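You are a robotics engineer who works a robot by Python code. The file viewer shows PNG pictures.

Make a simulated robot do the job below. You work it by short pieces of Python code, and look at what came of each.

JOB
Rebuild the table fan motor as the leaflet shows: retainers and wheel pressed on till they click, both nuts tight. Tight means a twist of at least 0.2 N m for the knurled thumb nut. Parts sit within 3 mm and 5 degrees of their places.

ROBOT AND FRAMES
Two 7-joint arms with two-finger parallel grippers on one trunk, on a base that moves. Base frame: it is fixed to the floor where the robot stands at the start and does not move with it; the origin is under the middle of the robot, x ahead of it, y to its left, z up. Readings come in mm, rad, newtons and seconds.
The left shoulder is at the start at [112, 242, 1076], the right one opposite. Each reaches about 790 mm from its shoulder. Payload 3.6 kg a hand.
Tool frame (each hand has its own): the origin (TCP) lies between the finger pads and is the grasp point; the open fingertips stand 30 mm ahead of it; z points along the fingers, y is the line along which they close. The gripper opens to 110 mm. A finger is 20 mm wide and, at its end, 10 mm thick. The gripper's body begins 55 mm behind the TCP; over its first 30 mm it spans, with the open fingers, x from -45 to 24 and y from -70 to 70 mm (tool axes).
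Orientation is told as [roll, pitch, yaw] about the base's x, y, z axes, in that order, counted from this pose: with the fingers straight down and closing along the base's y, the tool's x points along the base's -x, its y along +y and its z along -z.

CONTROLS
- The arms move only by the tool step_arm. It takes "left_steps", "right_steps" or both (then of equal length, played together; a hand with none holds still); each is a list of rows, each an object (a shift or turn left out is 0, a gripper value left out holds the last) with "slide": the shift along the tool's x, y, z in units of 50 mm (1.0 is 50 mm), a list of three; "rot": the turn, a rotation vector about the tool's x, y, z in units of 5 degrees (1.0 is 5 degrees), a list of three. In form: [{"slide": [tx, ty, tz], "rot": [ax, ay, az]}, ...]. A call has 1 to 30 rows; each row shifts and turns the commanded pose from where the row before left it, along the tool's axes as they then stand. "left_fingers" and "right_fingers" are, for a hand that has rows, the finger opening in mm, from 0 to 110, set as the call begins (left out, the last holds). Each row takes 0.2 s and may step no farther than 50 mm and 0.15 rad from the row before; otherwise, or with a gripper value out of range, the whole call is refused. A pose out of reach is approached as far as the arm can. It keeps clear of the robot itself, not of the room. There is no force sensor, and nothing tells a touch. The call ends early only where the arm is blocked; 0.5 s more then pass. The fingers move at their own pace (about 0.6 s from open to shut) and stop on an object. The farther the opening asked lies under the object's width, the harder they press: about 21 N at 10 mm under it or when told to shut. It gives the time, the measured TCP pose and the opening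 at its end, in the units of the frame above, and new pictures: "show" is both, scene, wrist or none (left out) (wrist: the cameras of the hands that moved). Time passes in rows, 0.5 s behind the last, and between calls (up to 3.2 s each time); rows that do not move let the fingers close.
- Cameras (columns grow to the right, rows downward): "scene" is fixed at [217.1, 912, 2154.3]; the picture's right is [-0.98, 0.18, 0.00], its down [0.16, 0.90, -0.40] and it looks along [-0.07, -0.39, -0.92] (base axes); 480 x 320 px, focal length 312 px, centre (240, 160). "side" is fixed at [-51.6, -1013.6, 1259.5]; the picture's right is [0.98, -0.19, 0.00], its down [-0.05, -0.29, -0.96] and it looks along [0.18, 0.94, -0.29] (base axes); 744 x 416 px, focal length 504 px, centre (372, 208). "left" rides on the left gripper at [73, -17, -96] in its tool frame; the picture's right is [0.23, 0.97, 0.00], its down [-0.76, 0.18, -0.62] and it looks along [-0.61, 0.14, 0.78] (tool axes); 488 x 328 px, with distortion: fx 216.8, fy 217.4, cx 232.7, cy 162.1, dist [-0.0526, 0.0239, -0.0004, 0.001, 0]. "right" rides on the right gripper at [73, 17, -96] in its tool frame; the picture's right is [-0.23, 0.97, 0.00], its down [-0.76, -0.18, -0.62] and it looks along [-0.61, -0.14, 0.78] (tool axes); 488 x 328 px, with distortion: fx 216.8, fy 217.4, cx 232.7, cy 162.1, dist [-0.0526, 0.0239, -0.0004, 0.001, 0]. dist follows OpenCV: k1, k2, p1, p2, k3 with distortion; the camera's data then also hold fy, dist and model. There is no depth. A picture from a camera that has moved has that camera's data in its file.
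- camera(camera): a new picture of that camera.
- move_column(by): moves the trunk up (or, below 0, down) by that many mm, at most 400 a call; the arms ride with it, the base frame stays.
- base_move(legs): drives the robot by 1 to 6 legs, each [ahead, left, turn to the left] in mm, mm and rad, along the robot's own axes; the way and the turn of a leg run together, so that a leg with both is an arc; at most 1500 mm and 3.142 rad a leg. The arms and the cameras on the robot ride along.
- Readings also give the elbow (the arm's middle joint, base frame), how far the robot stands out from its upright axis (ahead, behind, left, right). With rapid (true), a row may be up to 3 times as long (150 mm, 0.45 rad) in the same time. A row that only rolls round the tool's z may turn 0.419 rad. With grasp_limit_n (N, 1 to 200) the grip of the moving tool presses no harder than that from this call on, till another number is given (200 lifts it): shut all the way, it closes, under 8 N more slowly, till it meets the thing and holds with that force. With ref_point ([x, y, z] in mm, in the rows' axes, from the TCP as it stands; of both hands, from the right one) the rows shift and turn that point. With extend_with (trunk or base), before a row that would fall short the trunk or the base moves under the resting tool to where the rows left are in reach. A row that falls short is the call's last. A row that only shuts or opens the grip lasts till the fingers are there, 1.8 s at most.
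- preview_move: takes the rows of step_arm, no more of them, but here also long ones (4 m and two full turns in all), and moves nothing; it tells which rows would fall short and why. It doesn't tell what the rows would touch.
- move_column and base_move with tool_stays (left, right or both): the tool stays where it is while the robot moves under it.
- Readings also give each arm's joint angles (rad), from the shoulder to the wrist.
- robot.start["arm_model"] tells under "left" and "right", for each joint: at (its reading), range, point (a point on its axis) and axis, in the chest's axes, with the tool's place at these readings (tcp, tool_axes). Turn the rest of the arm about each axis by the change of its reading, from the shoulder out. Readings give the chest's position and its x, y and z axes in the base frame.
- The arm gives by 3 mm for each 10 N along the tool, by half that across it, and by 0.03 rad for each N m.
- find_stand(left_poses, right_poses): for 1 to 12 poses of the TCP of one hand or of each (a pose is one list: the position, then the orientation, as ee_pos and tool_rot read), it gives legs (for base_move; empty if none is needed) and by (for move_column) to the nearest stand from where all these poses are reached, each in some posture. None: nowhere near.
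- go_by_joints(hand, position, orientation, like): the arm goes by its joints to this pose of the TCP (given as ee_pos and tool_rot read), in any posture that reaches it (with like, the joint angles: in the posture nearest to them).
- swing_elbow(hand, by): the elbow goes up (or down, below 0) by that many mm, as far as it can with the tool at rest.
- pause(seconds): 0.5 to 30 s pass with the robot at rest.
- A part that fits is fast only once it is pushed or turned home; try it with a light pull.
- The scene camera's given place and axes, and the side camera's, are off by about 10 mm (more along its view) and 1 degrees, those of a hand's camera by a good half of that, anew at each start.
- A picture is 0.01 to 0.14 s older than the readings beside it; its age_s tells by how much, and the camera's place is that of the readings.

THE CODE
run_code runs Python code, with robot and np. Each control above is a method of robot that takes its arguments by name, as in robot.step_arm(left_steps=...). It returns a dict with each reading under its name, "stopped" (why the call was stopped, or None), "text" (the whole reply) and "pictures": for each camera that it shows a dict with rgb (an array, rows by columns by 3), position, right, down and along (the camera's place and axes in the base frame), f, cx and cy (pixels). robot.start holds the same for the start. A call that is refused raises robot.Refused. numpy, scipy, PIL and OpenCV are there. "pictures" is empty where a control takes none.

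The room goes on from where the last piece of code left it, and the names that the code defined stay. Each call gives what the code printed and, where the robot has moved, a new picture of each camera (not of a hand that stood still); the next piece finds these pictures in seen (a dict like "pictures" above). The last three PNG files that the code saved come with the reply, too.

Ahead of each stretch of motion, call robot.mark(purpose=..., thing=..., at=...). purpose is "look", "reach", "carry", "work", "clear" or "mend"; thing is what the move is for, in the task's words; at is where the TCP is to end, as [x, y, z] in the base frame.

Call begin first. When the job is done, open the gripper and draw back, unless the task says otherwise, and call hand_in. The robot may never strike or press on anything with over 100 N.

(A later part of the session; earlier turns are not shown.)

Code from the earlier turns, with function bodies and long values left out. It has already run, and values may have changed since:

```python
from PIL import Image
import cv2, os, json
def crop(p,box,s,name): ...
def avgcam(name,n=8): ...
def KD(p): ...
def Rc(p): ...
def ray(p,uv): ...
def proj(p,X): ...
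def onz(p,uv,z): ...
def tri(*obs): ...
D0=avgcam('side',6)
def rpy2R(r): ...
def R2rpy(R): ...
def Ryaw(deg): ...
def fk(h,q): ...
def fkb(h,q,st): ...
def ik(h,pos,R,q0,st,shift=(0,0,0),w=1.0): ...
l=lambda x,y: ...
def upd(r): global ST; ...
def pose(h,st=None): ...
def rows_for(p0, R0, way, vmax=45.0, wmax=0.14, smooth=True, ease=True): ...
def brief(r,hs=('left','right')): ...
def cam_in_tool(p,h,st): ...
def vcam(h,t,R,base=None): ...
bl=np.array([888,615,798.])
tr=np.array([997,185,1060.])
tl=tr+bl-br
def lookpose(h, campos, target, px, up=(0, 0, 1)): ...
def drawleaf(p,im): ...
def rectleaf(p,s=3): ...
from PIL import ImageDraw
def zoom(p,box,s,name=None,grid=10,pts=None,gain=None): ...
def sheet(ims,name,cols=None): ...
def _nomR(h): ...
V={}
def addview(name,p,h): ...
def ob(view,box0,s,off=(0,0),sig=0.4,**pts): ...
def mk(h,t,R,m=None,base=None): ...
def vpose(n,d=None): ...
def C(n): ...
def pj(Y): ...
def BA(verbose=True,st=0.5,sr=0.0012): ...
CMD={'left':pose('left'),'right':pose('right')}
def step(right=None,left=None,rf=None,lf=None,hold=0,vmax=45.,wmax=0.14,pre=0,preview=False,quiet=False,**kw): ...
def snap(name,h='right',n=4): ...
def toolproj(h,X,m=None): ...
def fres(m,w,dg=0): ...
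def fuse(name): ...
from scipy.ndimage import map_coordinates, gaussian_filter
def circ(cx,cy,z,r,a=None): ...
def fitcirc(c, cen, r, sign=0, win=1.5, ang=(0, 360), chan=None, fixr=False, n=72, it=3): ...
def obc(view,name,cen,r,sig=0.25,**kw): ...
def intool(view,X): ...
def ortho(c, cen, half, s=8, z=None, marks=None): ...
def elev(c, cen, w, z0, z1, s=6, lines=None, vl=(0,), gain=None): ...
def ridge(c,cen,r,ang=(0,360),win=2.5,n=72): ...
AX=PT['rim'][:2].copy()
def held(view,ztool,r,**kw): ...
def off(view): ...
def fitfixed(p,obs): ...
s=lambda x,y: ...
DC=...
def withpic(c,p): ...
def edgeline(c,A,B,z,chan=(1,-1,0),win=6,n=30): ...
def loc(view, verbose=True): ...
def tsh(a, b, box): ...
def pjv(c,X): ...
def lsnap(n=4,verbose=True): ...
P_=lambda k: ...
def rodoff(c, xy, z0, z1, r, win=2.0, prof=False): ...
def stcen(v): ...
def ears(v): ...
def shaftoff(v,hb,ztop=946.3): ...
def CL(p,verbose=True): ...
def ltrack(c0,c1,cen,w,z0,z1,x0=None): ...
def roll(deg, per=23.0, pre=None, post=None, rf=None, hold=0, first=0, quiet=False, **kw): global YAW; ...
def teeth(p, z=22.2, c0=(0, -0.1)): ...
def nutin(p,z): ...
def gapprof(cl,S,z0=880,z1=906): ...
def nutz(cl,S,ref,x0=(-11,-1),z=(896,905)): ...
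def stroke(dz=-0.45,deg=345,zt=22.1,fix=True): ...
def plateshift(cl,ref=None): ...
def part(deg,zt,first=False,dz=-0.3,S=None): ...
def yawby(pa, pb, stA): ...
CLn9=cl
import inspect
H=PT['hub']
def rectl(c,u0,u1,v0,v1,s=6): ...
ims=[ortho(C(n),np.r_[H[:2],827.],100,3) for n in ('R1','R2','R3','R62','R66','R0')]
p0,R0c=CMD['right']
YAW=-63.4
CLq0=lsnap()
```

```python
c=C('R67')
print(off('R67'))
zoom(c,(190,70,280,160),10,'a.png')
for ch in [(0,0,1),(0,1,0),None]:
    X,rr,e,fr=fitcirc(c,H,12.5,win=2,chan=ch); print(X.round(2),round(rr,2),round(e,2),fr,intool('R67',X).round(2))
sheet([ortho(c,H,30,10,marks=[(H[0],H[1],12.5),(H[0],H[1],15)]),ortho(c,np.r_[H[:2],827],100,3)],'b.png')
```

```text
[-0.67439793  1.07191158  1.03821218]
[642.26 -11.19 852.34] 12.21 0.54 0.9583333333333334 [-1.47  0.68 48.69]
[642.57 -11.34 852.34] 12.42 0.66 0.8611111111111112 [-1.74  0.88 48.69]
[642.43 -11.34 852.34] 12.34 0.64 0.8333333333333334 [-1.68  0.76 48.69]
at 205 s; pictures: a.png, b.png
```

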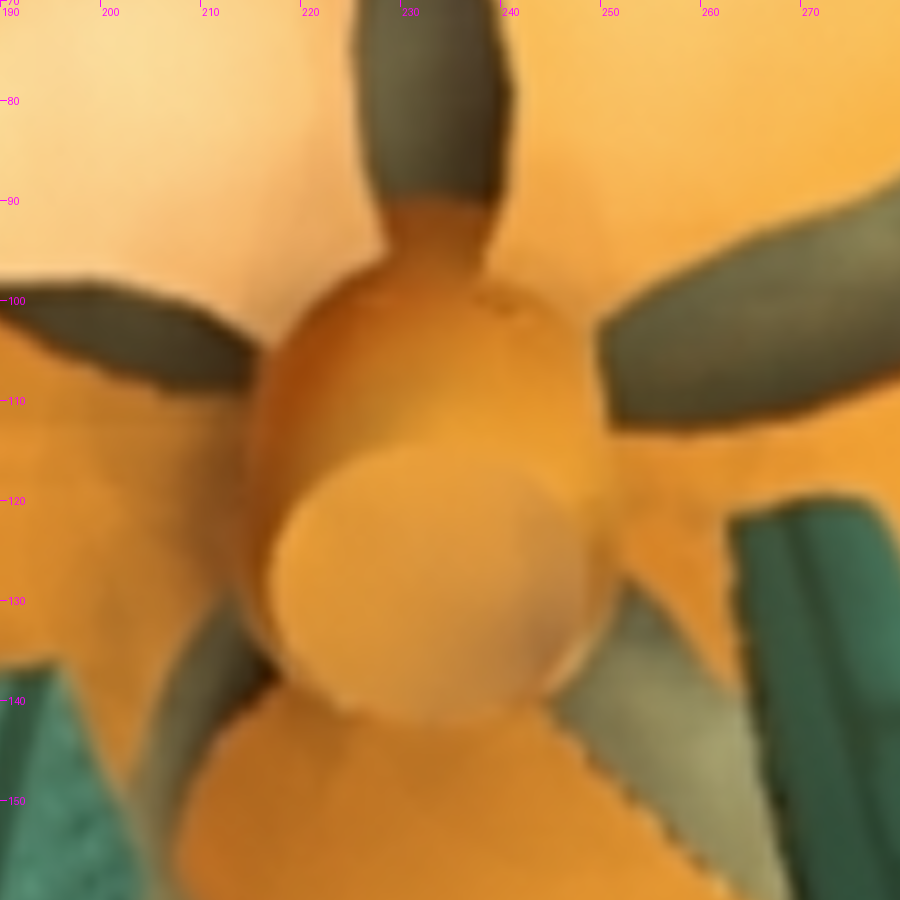

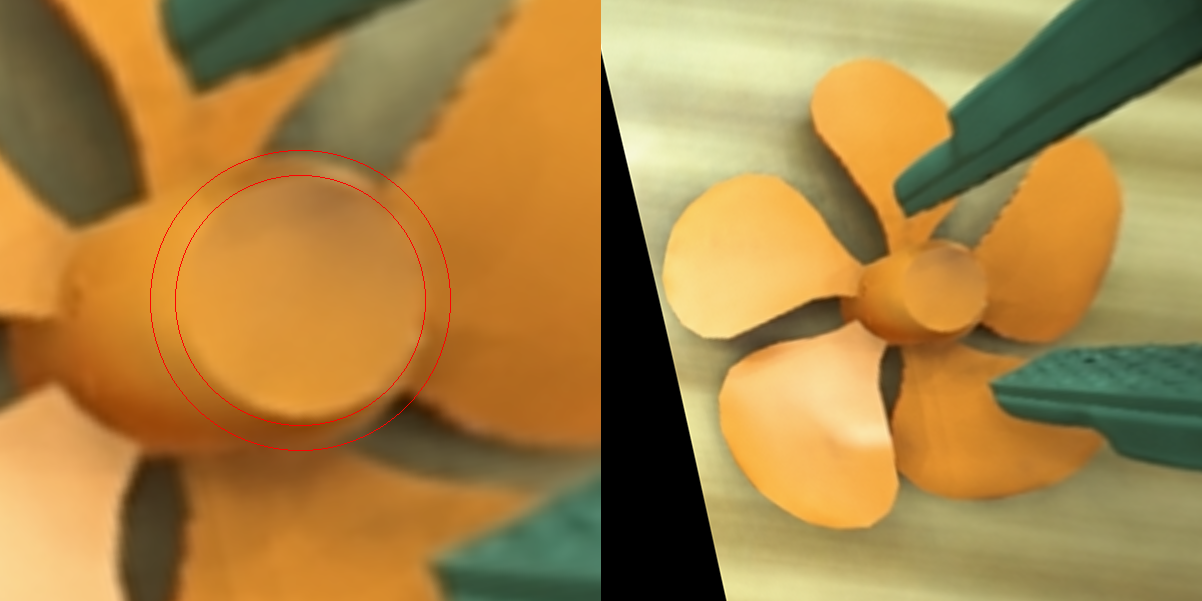

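```python
from scipy.ndimage import distance_transform_edt
def orange(c):
    a=c['rgb'].astype(float); r,g,b=a[...,0],a[...,1],a[...,2]
    return (r-g)/(r+g+20)
hubxy=np.array([642.1,-11.0])
views=['R67','R62','R2','R3','R1','R21','R63']
Mk={n:np.clip((gaussian_filter(orange(C(n)),0.5)-0.02)/0.04,0,1) for n in views}
CC={n:C(n) for n in views}
# space carving of the wheel with its five-fold symmetry: height range that is orange in all views
rs=np.arange(16,60,1.); th=np.radians(np.arange(-45,46,1.5)); zs=np.arange(810,850,0.5)
Rr,Th,Zz=np.meshgrid(rs,th,zs,indexing='ij'); occ=np.ones(Rr.shape)
for n in views:
    a=CC[n]['rgb'].astype(float)
    hand=((a[...,1]>a[...,0]*1.15)&(a[...,2]>a[...,0]*1.02))
    hand=gaussian_filter(hand.astype(float),1.5)>0.1
    M=np.maximum(Mk[n],hand)
    for k in range(5):
        T=Th+np.radians(1+72*k)
        X=np.stack([hubxy[0]+Rr*np.cos(T),hubxy[1]+Rr*np.sin(T),Zz],-1); uv=pjv(CC[n],X)
        v=map_coordinates(M,[uv[...,1],uv[...,0]],order=1,cval=1.0)
        occ-= (v<0.3)*0.5
occ=occ>0.2
ims=[]
for r_ in (18,22,26,30,34,40,50):
    i=int(r_-16); im=Image.fromarray((occ[i].T[::-1]*255).astype(np.uint8)).resize((61*4,80*4),Image.NEAREST).convert('RGB'); d=ImageDraw.Draw(im); d.text((5,5),f'r={r_}',fill=(255,0,0))
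    for z in (820,830,840): d.line([(0,(849.5-z)*8),(244,(849.5-z)*8)],fill=(255,0,255)); d.text((2,(849.5-z)*8),str(z),fill=(255,0,255))
    ims.append(im)
sheet(ims,'a.png',4)
```

```text
at 205 s; pictures: a.png
```

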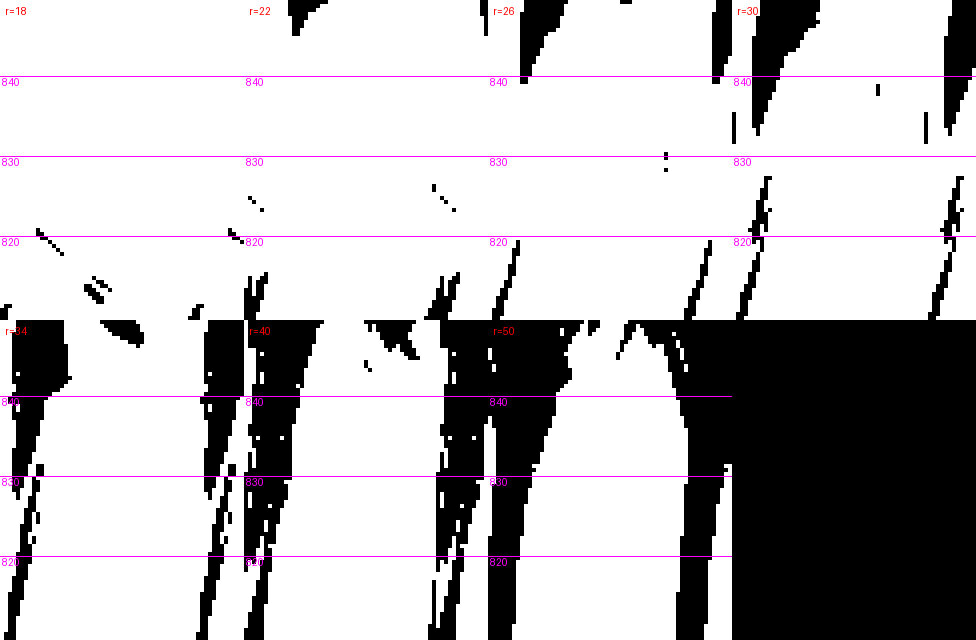

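```python
A=np.array(rectl(C('R21'),230,440,190,320,4)).astype(float)
m=((A[...,0]-A[...,2])>45)&(A[...,0]>A[...,1]*1.25)
cx_,cy_=498.5,298.; sc_=1.93
yy,xx=np.mgrid[:A.shape[0],:A.shape[1]]; m&=np.hypot(xx-cx_,yy-cy_)>17*sc_
from scipy.ndimage import label,binary_dilation
lb,nl=label(m); bm=binary_dilation(lb==lb[290,600],iterations=1)
cs,_=cv2.findContours(bm.astype(np.uint8),cv2.RETR_EXTERNAL,cv2.CHAIN_APPROX_NONE); cn=cs[0][:,0,:].astype(float)
O=np.c_[cn[:,0]-cx_,cy_-cn[:,1]]/sc_; O=gaussian_filter(O,(2,0),mode='wrap')[::3]; O=O[np.hypot(*O.T)>18.5]
print(O.min(0),O.max(0))
def blade(v,O=O):
    a0,z0,k0,k1,cv_,s_,k2=v; r=np.hypot(*O.T)*s_; t=np.arctan2(O[:,1],O[:,0]); out=[]
    w=r*t; z=z0+(k0+k1*(r-40)/40)*w+cv_*(w/30)**2+k2*(r-40)/40
    for k in range(5):
        T=t+np.radians(a0+72*k); out.append(np.c_[hubxy[0]+r*np.cos(T),hubxy[1]+r*np.sin(T),z])
    return np.concatenate(out)
vs=['R67','R62','R2','R3','R1','R21','R66','R63']; CC={n:C(n) for n in vs}
def G_(n,s):
    a=CC[n]['rgb'].astype(float); f=(a[...,0]-a[...,1])/(a[...,0]+a[...,1]+20); g=np.hypot(*np.gradient(gaussian_filter(f,s))); return np.minimum(g/np.percentile(g,99),1)
from scipy.optimize import minimize
best=None
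for k0 in(-0.5,0.5):
    v=np.array([-5,827,k0,0,0,1,0.]); sc=np.array([3,2,.1,.1,2,.02,2])
    for s in(4,2,1):
        GG={n:G_(n,s) for n in vs}
        def cost(u):
            X=blade(v+u*sc); return -sum(map_coordinates(GG[n],pjv(CC[n],X).T[::-1],order=1).mean() for n in vs)
        so=minimize(cost,np.zeros(7),method='Powell',options=dict(xtol=1e-2,ftol=1e-4)); v=v+so.x*sc
    print(v.round(2),so.fun)
    if best is None or so.fun<best[0]: best=(so.fun,v)
vb=best[1]; X=blade(vb)
sheet([zoom(CC['R67'],(130,0,340,190),3,pts=pjv(CC['R67'],X)),zoom(CC['R62'],(290,0,488,190),3,pts=pjv(CC['R62'],X)),zoom(CC['R21'],(0,90,190,250),3,pts=pjv(CC['R21'],X))],'a.png')
B=X[:len(O)]; r=np.hypot(*(B[:,:2]-hubxy).T)
for r0 in (19,22,25,28,31,34,40,50,60,70):
    s=abs(r-r0)<1.6; print(r0,B[s,2].min().round(1),B[s,2].max().round(1))
```

```text
[ 17.90327427 -24.34497266] [77.97306384 37.82357344]
[-6.2400e+00  8.2196e+02  2.4000e-01  1.2000e-01  1.8600e+00  1.0300e+00
 -3.4700e+00] -1.679964444222819
[-5.9900e+00  8.2571e+02  3.3000e-01  4.0000e-02  5.4000e-01  1.0300e+00
 -6.9000e+00] -1.714524176624468
19 827.1 831.1
22 826.6 831.1
25 825.4 831.1
28 824.1 831.2
31 823.4 831.5
34 821.8 831.8
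40 819.2 833.1
50 816.3 834.5
60 813.5 836.3
70 813.2 836.4
at 205 s; pictures: a.png
```

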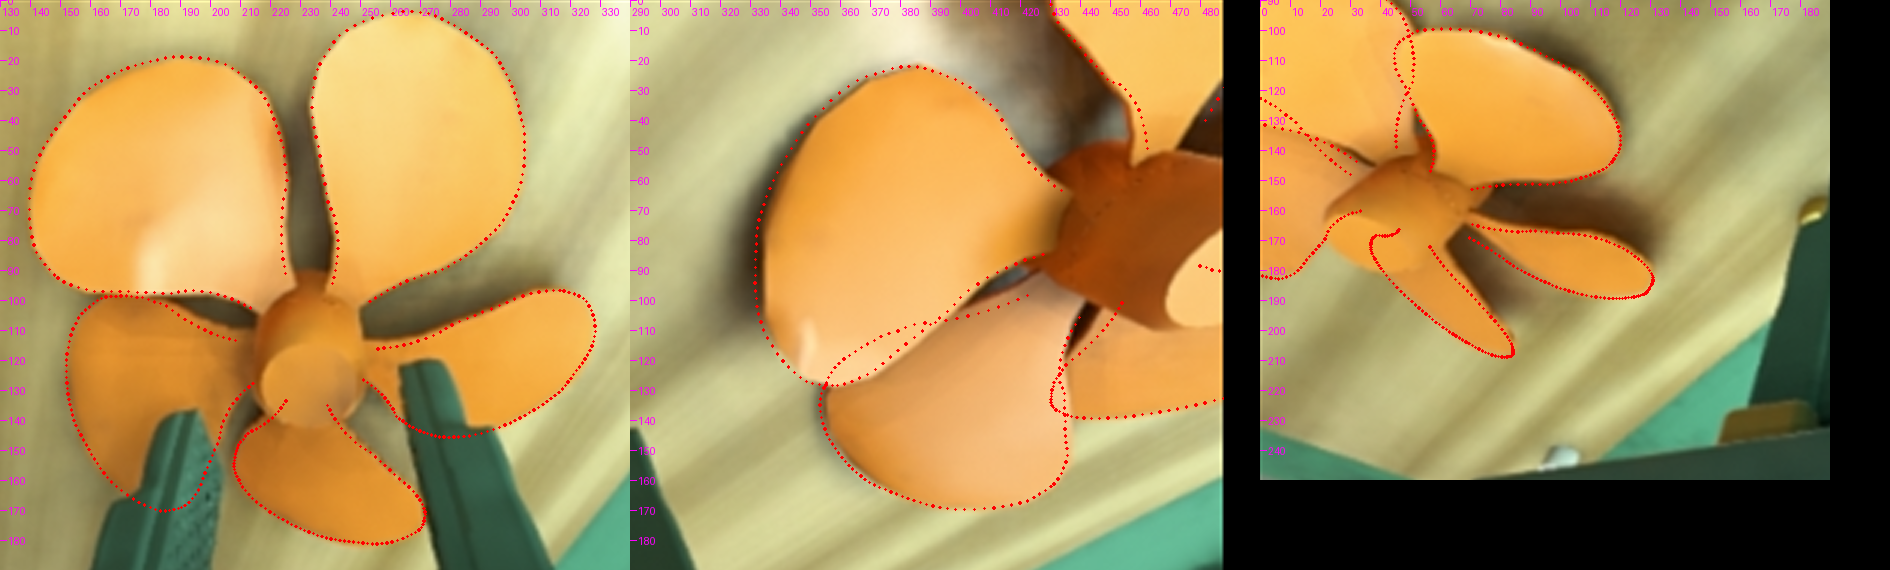

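```python
p=avgcam('right',3)
def hubin(p,z,r=12.2):
    c=mk('right',np.zeros(3),Ryaw(0),base=p)
    X,rr,e,fr=fitcirc(c,np.array([0,0,-z]),r,win=2,chan=(0,0,1)); return (X@Ryaw(0)).round(2),round(rr,2),round(e,2)
h=hubin(p,48.5); print(h)
R=CMD['right'][1]; xy=CMD['right'][0][:2]+(R@np.r_[h[0][:2],0])[:2]*0.6; print(xy)
assert np.linalg.norm(xy-hubxy)<2
step(right=[(np.r_[xy,865.3],R,20)])
p=avgcam('right',3); print(hubin(p,13.6))
zoom(p,(170,110,300,230),7,'a.png')
```

```text
(array([-1.38,  0.79, 48.5 ]), np.float64(12.28), np.float64(0.57))
[642.59457363 -11.8281219 ]
right 2 rows [642.2 -10.3 866.6] [ -0.3   0.1 -63.7] err [-0.4  1.5  1.3] [-1.  5. -4.] gap 43.6 q [ 2.09  1.16 -1.93  2.1  -2.06  1.7  -1.63] t 205.5 
(array([ 0.06, -0.47, 13.6 ]), np.float64(12.19), np.float64(0.49))
at 205 s; pictures: scene, right, side, a.png
```

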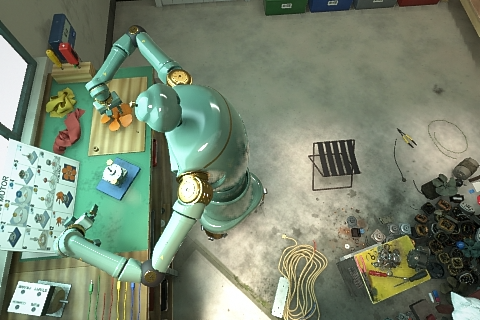

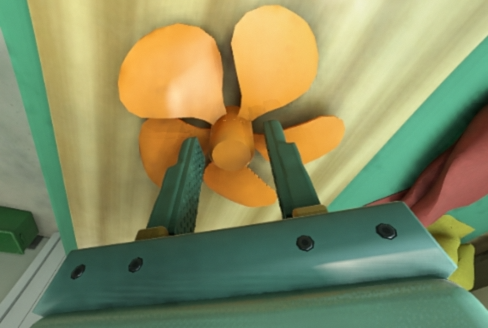

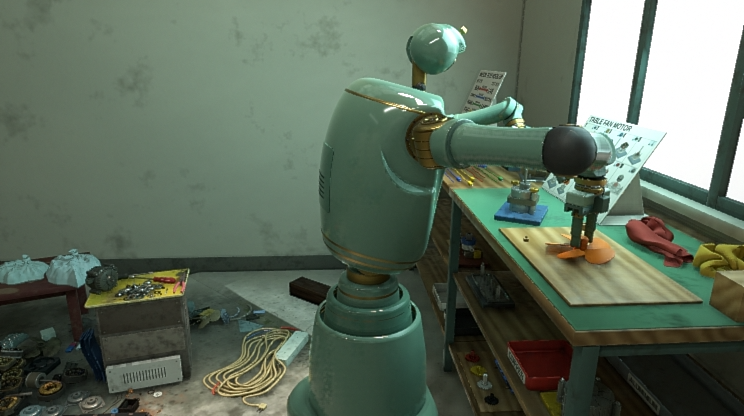

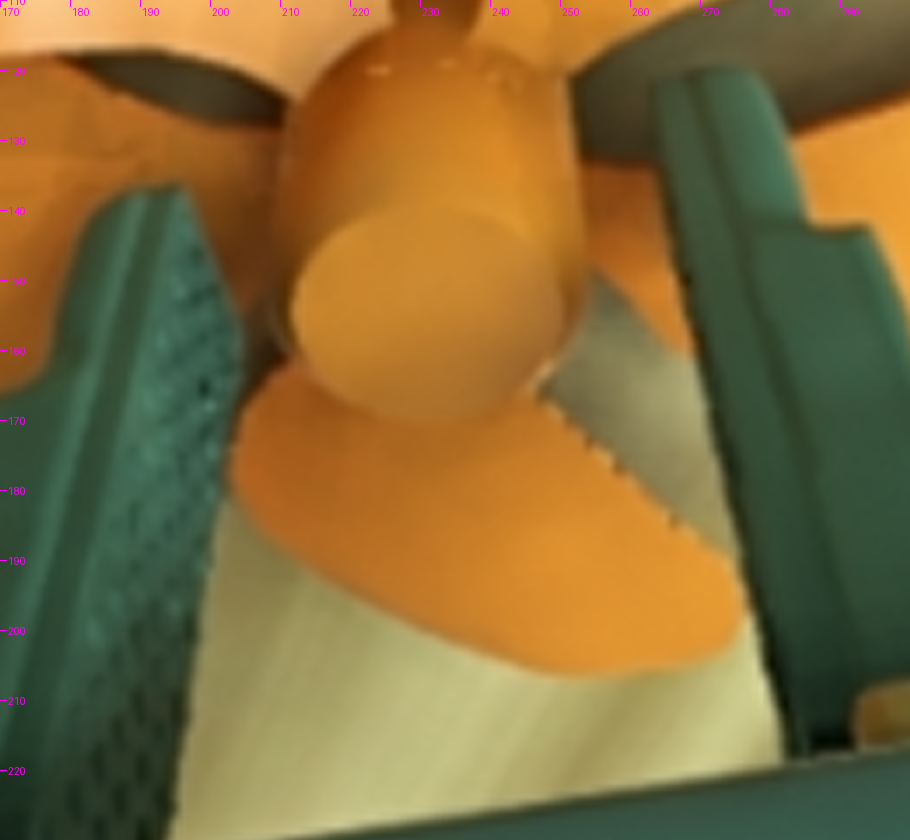

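```python
step(right=[],hold=1,rf=0)
snap('R68'); fuse('R68'); p=V['R68']['p']
print(hubin(p,13.6)); print(off('R68'))
c=C('R68'); 
zoom(p,(170,90,300,210),7,'a.png')
```

```text
right 1 rows [641.7 -10.1 866.7] [ -0.3  -0.1 -63.6] err [-0.9  1.7  1.4] [-3.  4. -3.] gap 28.7 q [ 2.09  1.16 -1.93  2.1  -2.06  1.7  -1.63] t 206.0 
R68 (array([ 0.24, -0.68,  0.06]), array([5.4, 0.6, 0.6]))
(array([-0.27, -0.22, 13.6 ]), np.float64(12.13), np.float64(0.63))
[-0.51690743  0.92588704  0.95175015]
at 206 s; pictures: scene, right, side, a.png
```

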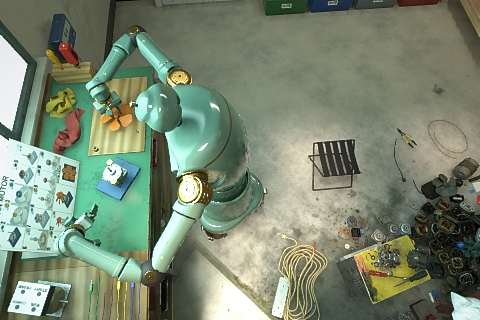

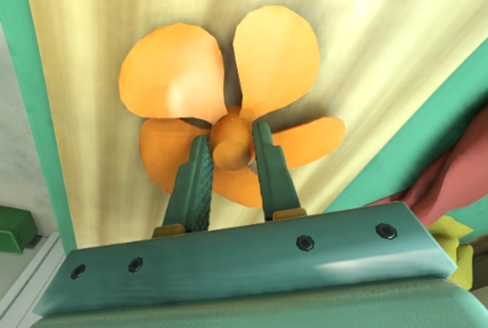

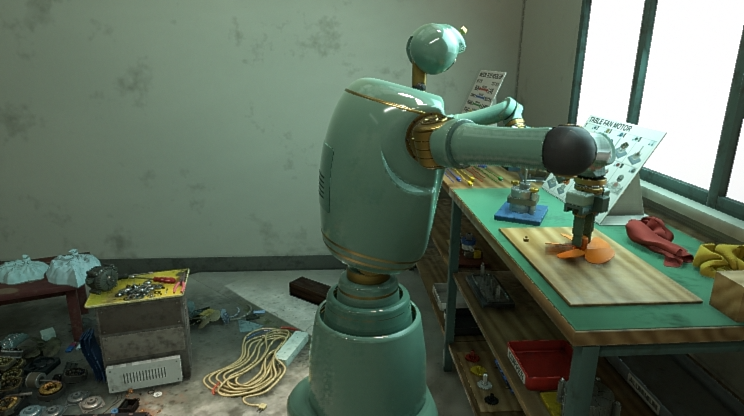

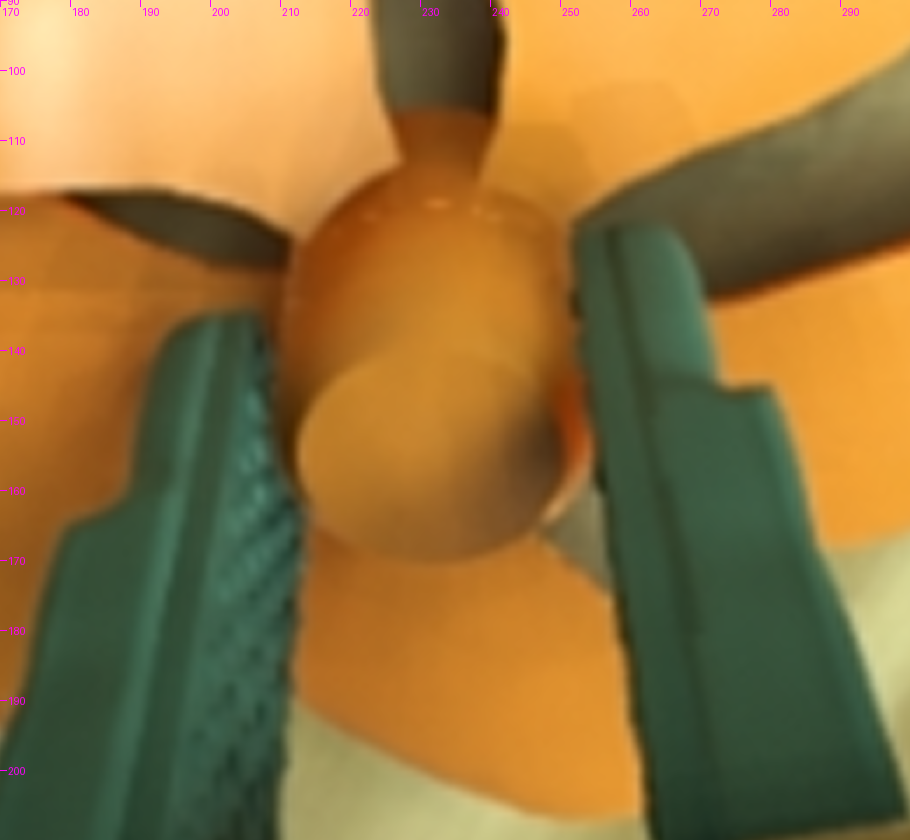

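```python
Rf=Ryaw(-4.2); p0,R=CMD['right']
xyf=AX+[0.0,-0.5]
path=[(p0+[0,0,35],R,25),(np.array([646.,70,990]),Ryaw(-45)),(np.array([652.,200,1022]),Ryaw(-20)),(np.array([655.3,290,1020]),Ryaw(-7),35),(np.r_[xyf,1012.],Rf,15)]
step(right=path,preview=True)
robot.mark(purpose="carry",thing="fan wheel",at=[float(xyf[0]),float(xyf[1]),975.])
step(right=path,hold=1)
YAW=-4.2
snap('R69'); fuse('R69'); p=V['R69']['p']; print(hubin(p,13.6),off('R69'))
CLq1=lsnap()
sheet([elev(CLq1,AX,95,890,1020,6)],'a.png')
zoom(p,(170,0,300,180),6,'b.png')
```

```text
12 rows: every row is in reach
right 13 rows [ 656.8  314.8 1011.8] [-0.1  0.2 -4.2] err [ 1.   2.2 -0.2] [-1.  3.  0.] gap 28.7 q [ 2.27  0.16 -1.68  1.61 -1.73  1.85 -2.24] t 209.0 
R69 (array([-0.13, -0.82,  0.61]), array([-1.7,  0.1,  0.5]))
(array([-0.55, -0.32, 13.6 ]), np.float64(12.32), np.float64(0.44)) [0.64189794 1.19592872 0.07070558]
left drift (array([ 0.15, -0.15]), 0.99)
at 209 s; pictures: scene, right, side, a.png, b.png
```

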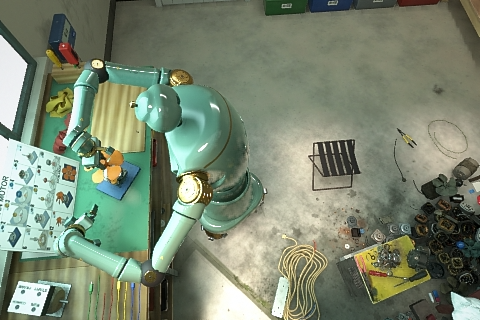

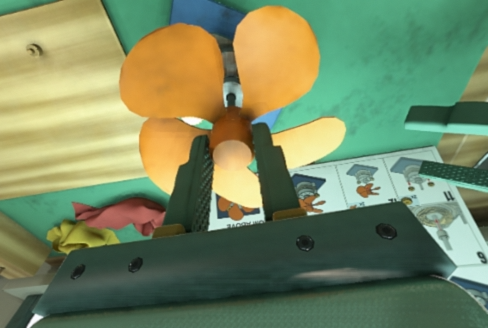

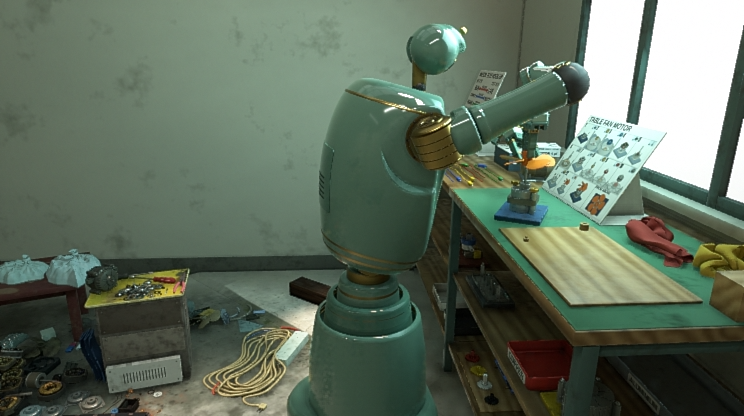

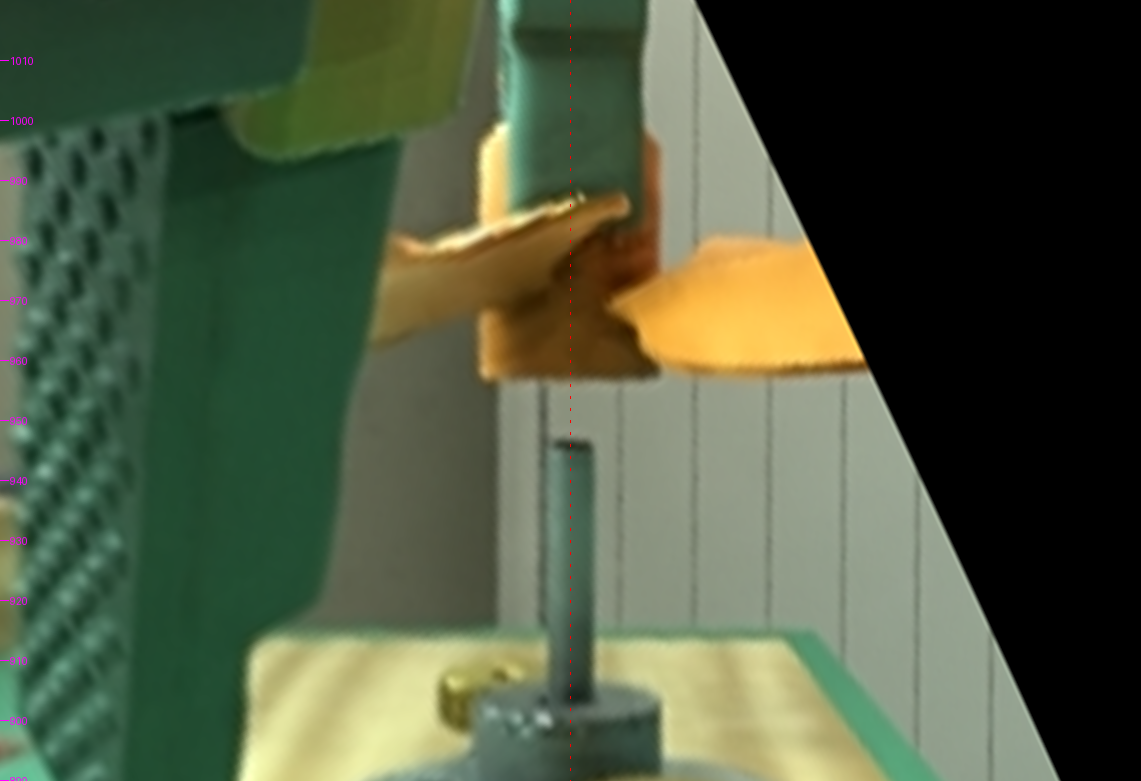

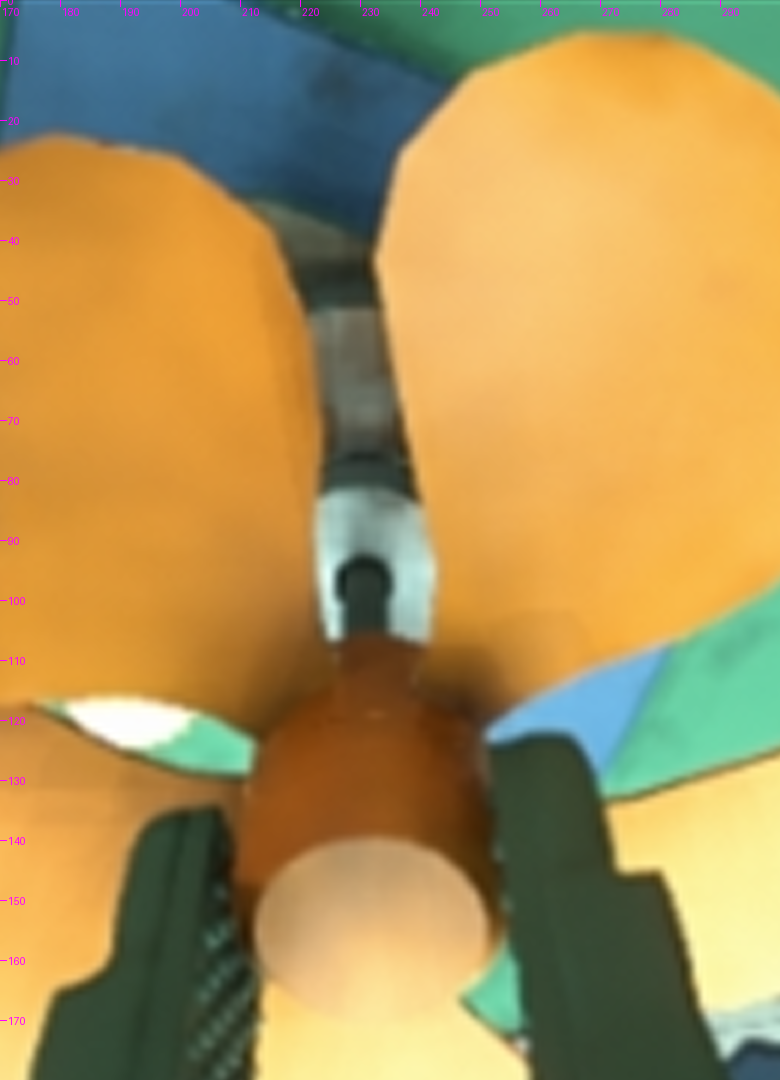

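```python
def edges(c,xy,z0,z1,ks,win=1.5):
    d=np.r_[np.array(xy[:2])-c['position'][:2],0]; d/=np.linalg.norm(d); e=np.array([d[1],-d[0],0]); out=[]
    for k0 in ks:
        k=np.arange(k0-win-0.5,k0+win+0.5,0.05); zz=np.linspace(z0,z1,25)
        m=pjv(c,np.r_[xy[:2],0]+k[None,:,None]*e+zz[:,None,None]*np.array([0,0,1.]))
        I=np.stack([map_coordinates(c['rgb'][...,i].astype(float),[m[...,1],m[...,0]],order=3) for i in range(3)],-1)
        G=gaussian_filter(np.median(np.linalg.norm(np.gradient(I,axis=1),axis=2),0),3); out.append(round(float(k[10+G[10:-10].argmax()]),2))
    return out,e
def wheelcheck(cl,zb):
    a,e=edges(cl,AX,zb+1.5,zb+8,[-15]); b,_=edges(cl,AX,zb+21,zb+36,[15]); a2,_=edges(cl,AX,zb+30,zb+36,[-15]); b2,_=edges(cl,AX,zb+0.5,zb+2,[15])
    s,_=edges(cl,AX,917,min(zb-3,943),[-4,4]); print('left cam: hub low',a,b2,'hub high',a2,b,'shaft',s,'e',e.round(2))
wheelcheck(CLq1,957.3)
c=C('R69'); t,R=vpose('R69')
print('right: shaft',edges(c,AX,908,918,[-4,4]), 'cap hole',fitcirc(c,np.r_[AX,902.7],5.3,sign=1,win=1.5))
print('hub top',(t+R@np.array([-0.4,-0.3,13.6])).round(2),'hub bottom by tool axis',(t+R@np.array([-0.4,-0.3,55])).round(2))
print('hub sides',edges(c,AX,992,995,[-15,15]),edges(c,AX,962,968,[-15,15]))
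elev(c,AX,25,890,1010,8).save('a.png')
# the wheel against its picture on the tray
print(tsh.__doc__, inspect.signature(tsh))
d=np.abs(V['R69']['p']['rgb'].astype(int)-V['R68']['p']['rgb'].astype(int))
o=np.stack([orange(V['R68']['p']),orange(V['R69']['p']),orange(V['R69']['p'])],-1); zoom((np.clip(o*6,0,1)*255).astype(np.uint8),(100,0,360,220),4,'b.png')
```

```text
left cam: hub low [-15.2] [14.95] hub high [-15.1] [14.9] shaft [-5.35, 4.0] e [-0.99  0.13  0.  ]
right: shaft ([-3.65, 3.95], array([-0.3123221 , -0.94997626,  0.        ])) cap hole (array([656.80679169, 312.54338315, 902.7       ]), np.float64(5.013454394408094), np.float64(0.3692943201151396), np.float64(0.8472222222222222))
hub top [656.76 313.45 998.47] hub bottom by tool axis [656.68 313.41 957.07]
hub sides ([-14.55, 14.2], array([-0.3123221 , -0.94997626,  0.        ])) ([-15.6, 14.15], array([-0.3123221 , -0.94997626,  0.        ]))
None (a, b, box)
at 209 s; pictures: a.png, b.png
```

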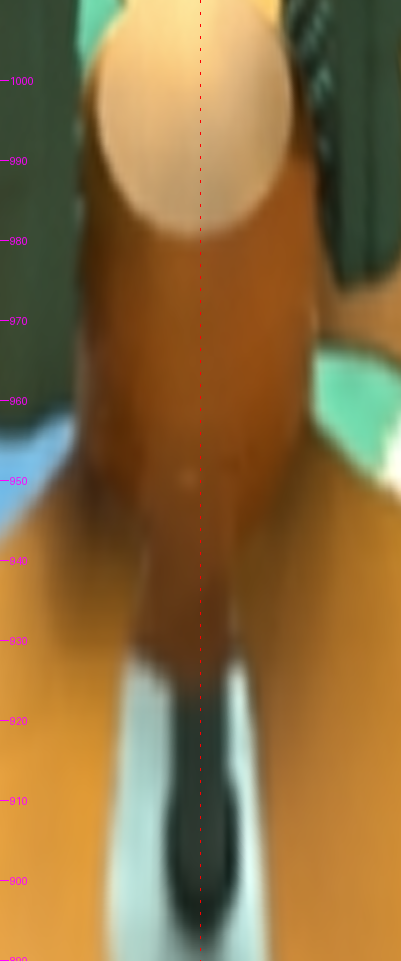

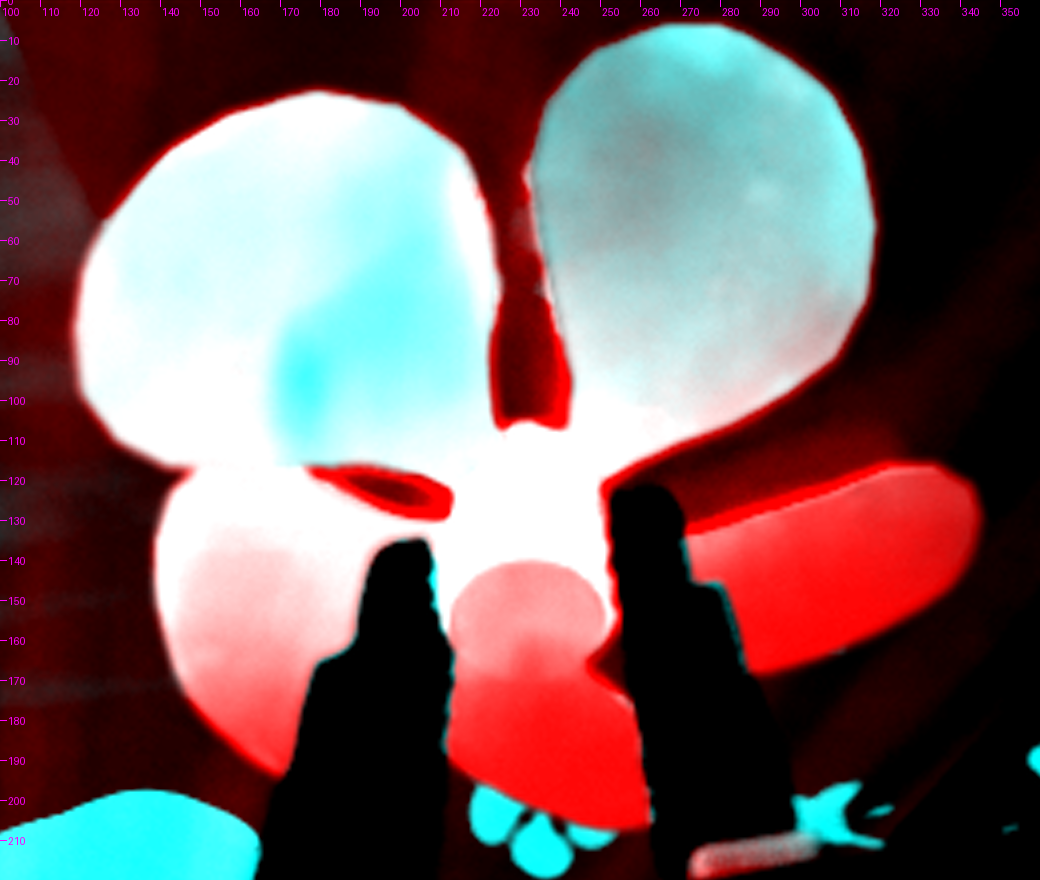

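```python
xyf=CMD['right'][0][:2]+[-0.3,-0.7]
step(right=[(np.r_[xyf,1003.5],Rf,10)])
def wcheck(name,zb):
    snap(name); fuse(name); cl=lsnap(); wheelcheck(cl,zb)
    c=C(name); t,R=vpose(name); s,e=edges(c,AX,905,912,[-4.6,4.6]); hb=t+R@np.array([-0.4,-0.3,55])
    print('right: shaft',s,np.mean(s).round(2),'hub',((hb[:2]-AX)@e[:2]).round(2),edges(c,AX,zb+4,zb+10,[-15,15])[0],'hubin',hubin(V[name]['p'],13.6),'off',off(name).round(2))
    sheet([elev(cl,AX,45,890,1010,6),elev(c,AX,30,890,1010,6)],'a.png'); return cl
CLq2=wcheck('R70',948.8)
```

```text
right 1 rows [ 655.3  313.5 1004.2] [-0.2  0.2 -4.3] err [-0.2  1.6  0.7] [-3.  3. -2.] gap 28.7 q [ 2.26  0.17 -1.68  1.63 -1.73  1.84 -2.22] t 209.5 
R70 (array([ 0.52, -1.35,  1.23]), array([-0.2,  0.1,  1.4]))
left drift (array([-0.05,  0.04]), 0.994)
left cam: hub low [-14.4] [15.5] hub high [-14.25] [15.55] shaft [-5.4, 4.1] e [-0.99  0.13  0.  ]
right: shaft [-4.25, 5.4] 0.58 hub 0.96 [-14.15, 15.85] hubin (array([-0.54, -0.31, 13.6 ]), np.float64(12.31), np.float64(0.44)) off [0.06 0.62 0.88]
at 210 s; pictures: scene, right, side, a.png
```

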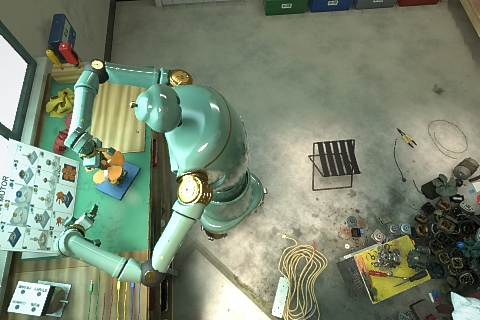

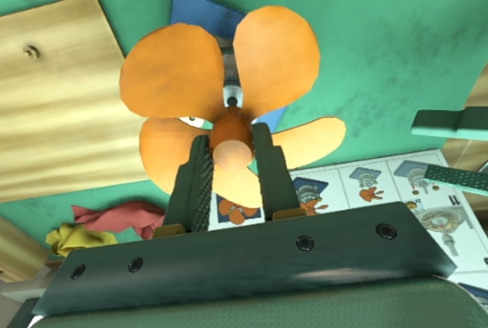

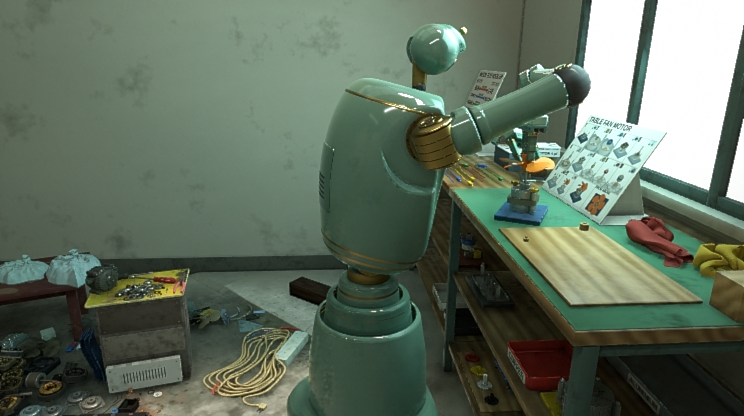

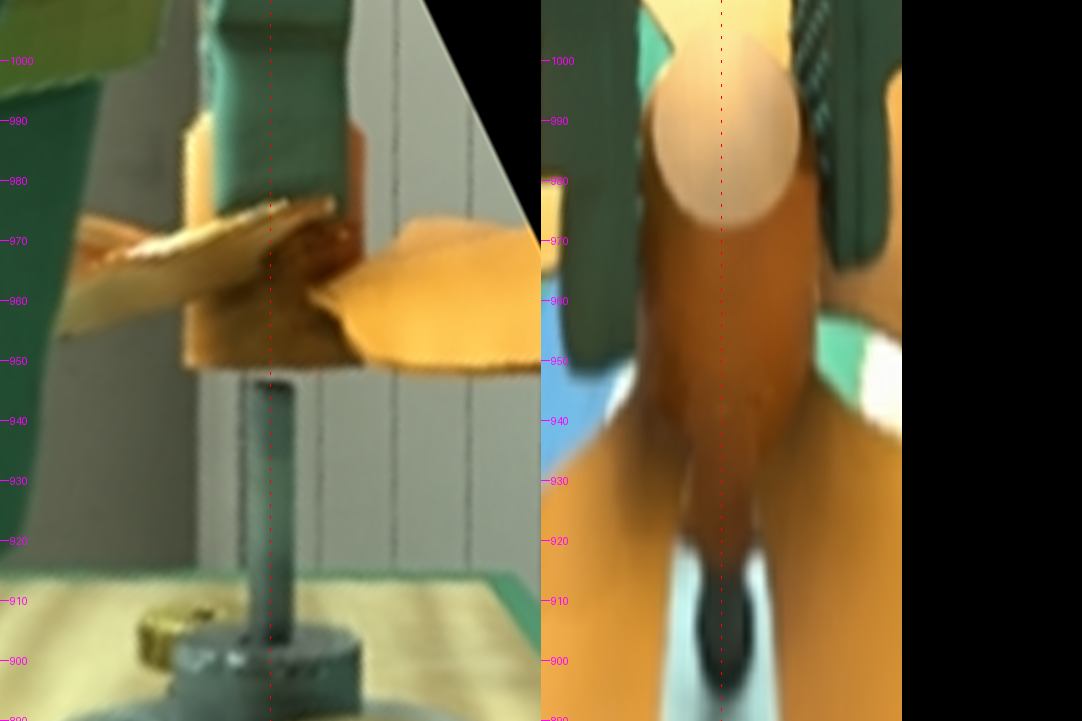

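```python
xyf=CMD['right'][0][:2]+[0.35,0.15]
step(right=[(np.r_[xyf,1002.3],Rf),(np.r_[xyf,995.5],Rf,3.5)])
CLq3=wcheck('R71',940.8)
```

```text
right 2 rows [657.  313.4 996.2] [-0.1  0.2 -4.3] err [1.2 1.4 0.7] [-1.  3. -2.] gap 28.7 q [ 2.24  0.17 -1.69  1.64 -1.74  1.82 -2.21] t 210.3 
R71 (array([-0.86, -1.21, -0.29]), array([-2. ,  0.2,  2.5]))
left drift (array([ 0.05, -0.06]), 0.992)
left cam: hub low [-14.9] [13.5] hub high [-14.8] [14.9] shaft [-5.35, 4.0] e [-0.99  0.13  0.  ]
right: shaft [-4.7, 5.05] 0.17 hub 0.66 [-14.4, 15.3] hubin (array([-0.4 , -0.24, 13.6 ]), np.float64(12.19), np.float64(0.49)) off [0.5  0.5  0.37]
at 210 s; pictures: scene, right, side, a.png
```

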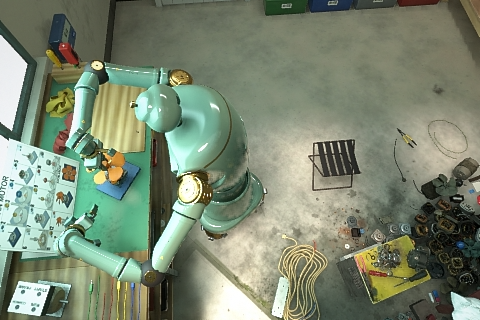

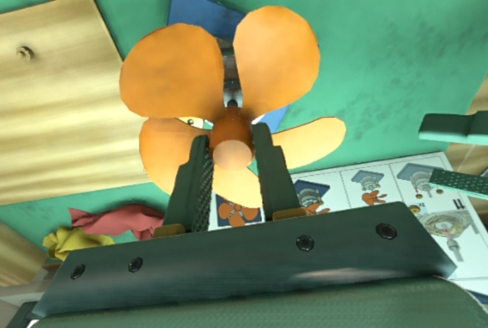

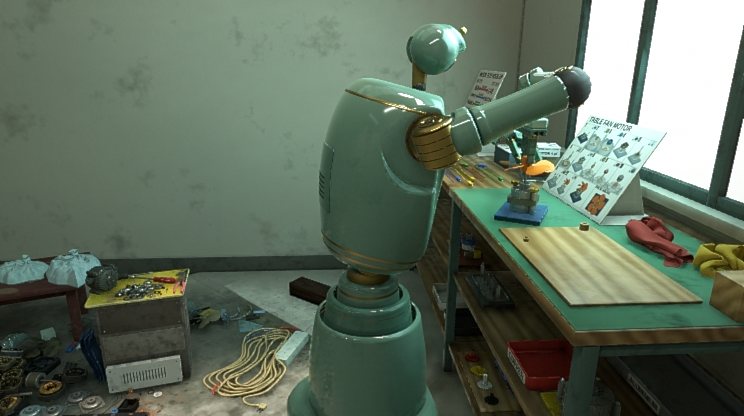

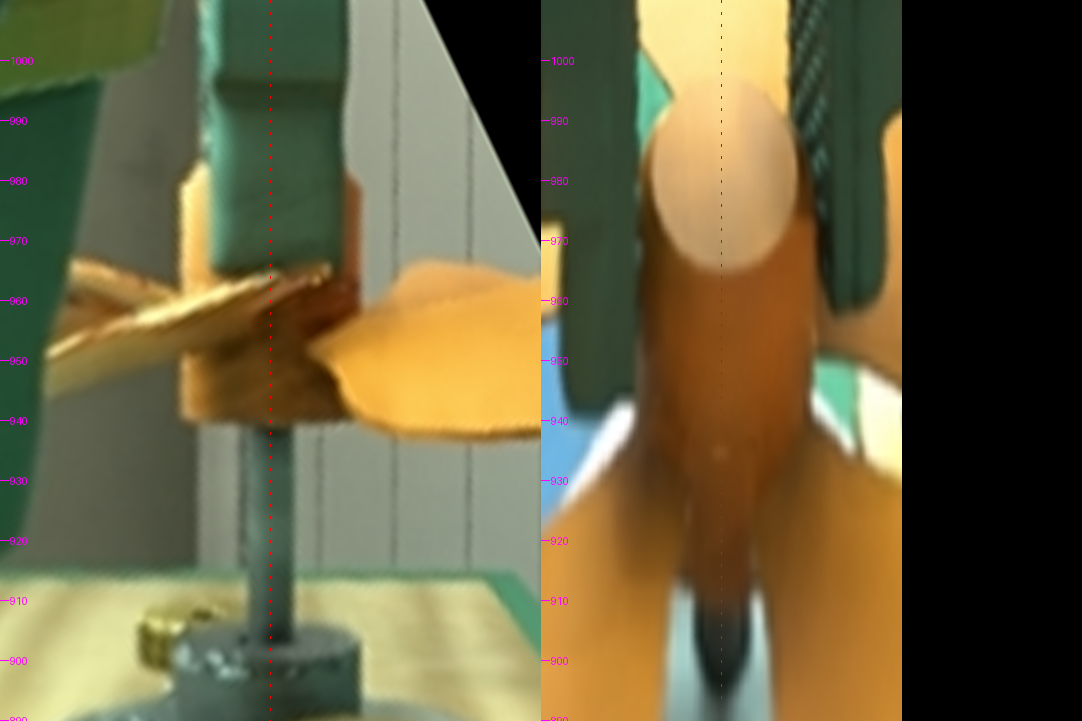

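```python
ims=[rectl(C(n),180,290,200,305,7) for n in ('R19','R61','R20','R36','R70','R30')]
for im in ims:
    d=ImageDraw.Draw(im)
    for k in range(0,770,100): d.text((k,0),str(k),fill=(255,0,255)); d.text((0,k),str(k),fill=(255,0,255))
sheet(ims,'a.png',3)
sheet([rectl(C(n),80,220,190,305,6) for n in ('R70','R69','R36','R20')],'b.png',2)
```

```text
at 210 s; pictures: b.png
```

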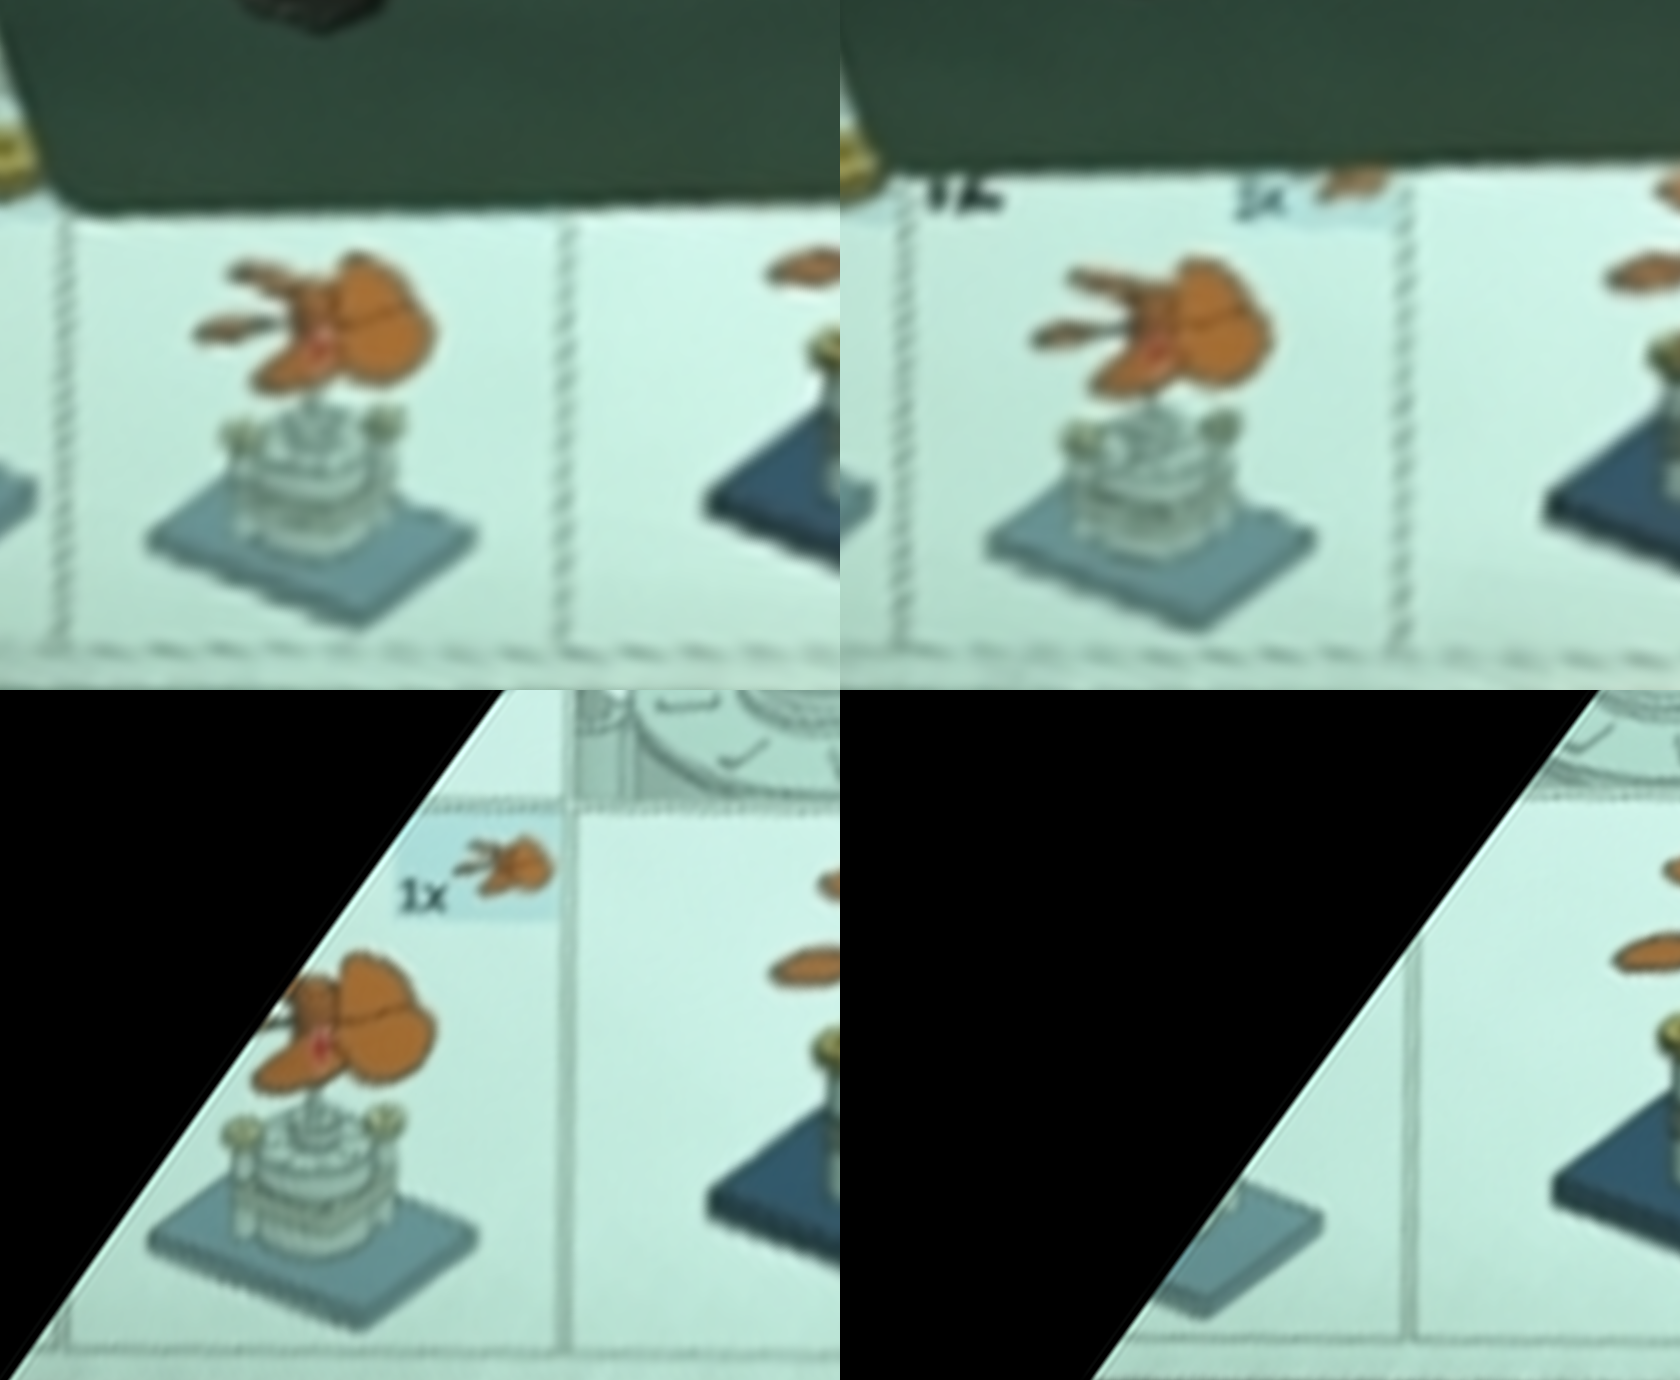

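View /tmp/a.png

```text
The path /tmp/a.png does not exist. Please provide a valid path.
```

```python
ims=[rectl(C(n),190,285,205,300,8) for n in ('R20','R36')]
for im in ims:
    d=ImageDraw.Draw(im)
    for k in range(0,770,50): d.text((k,0),str(k),fill=(255,0,255)); d.text((0,k),str(k),fill=(255,0,255))
sheet(ims,'c.png',2)
```

```text
at 210 s; pictures: c.png
```

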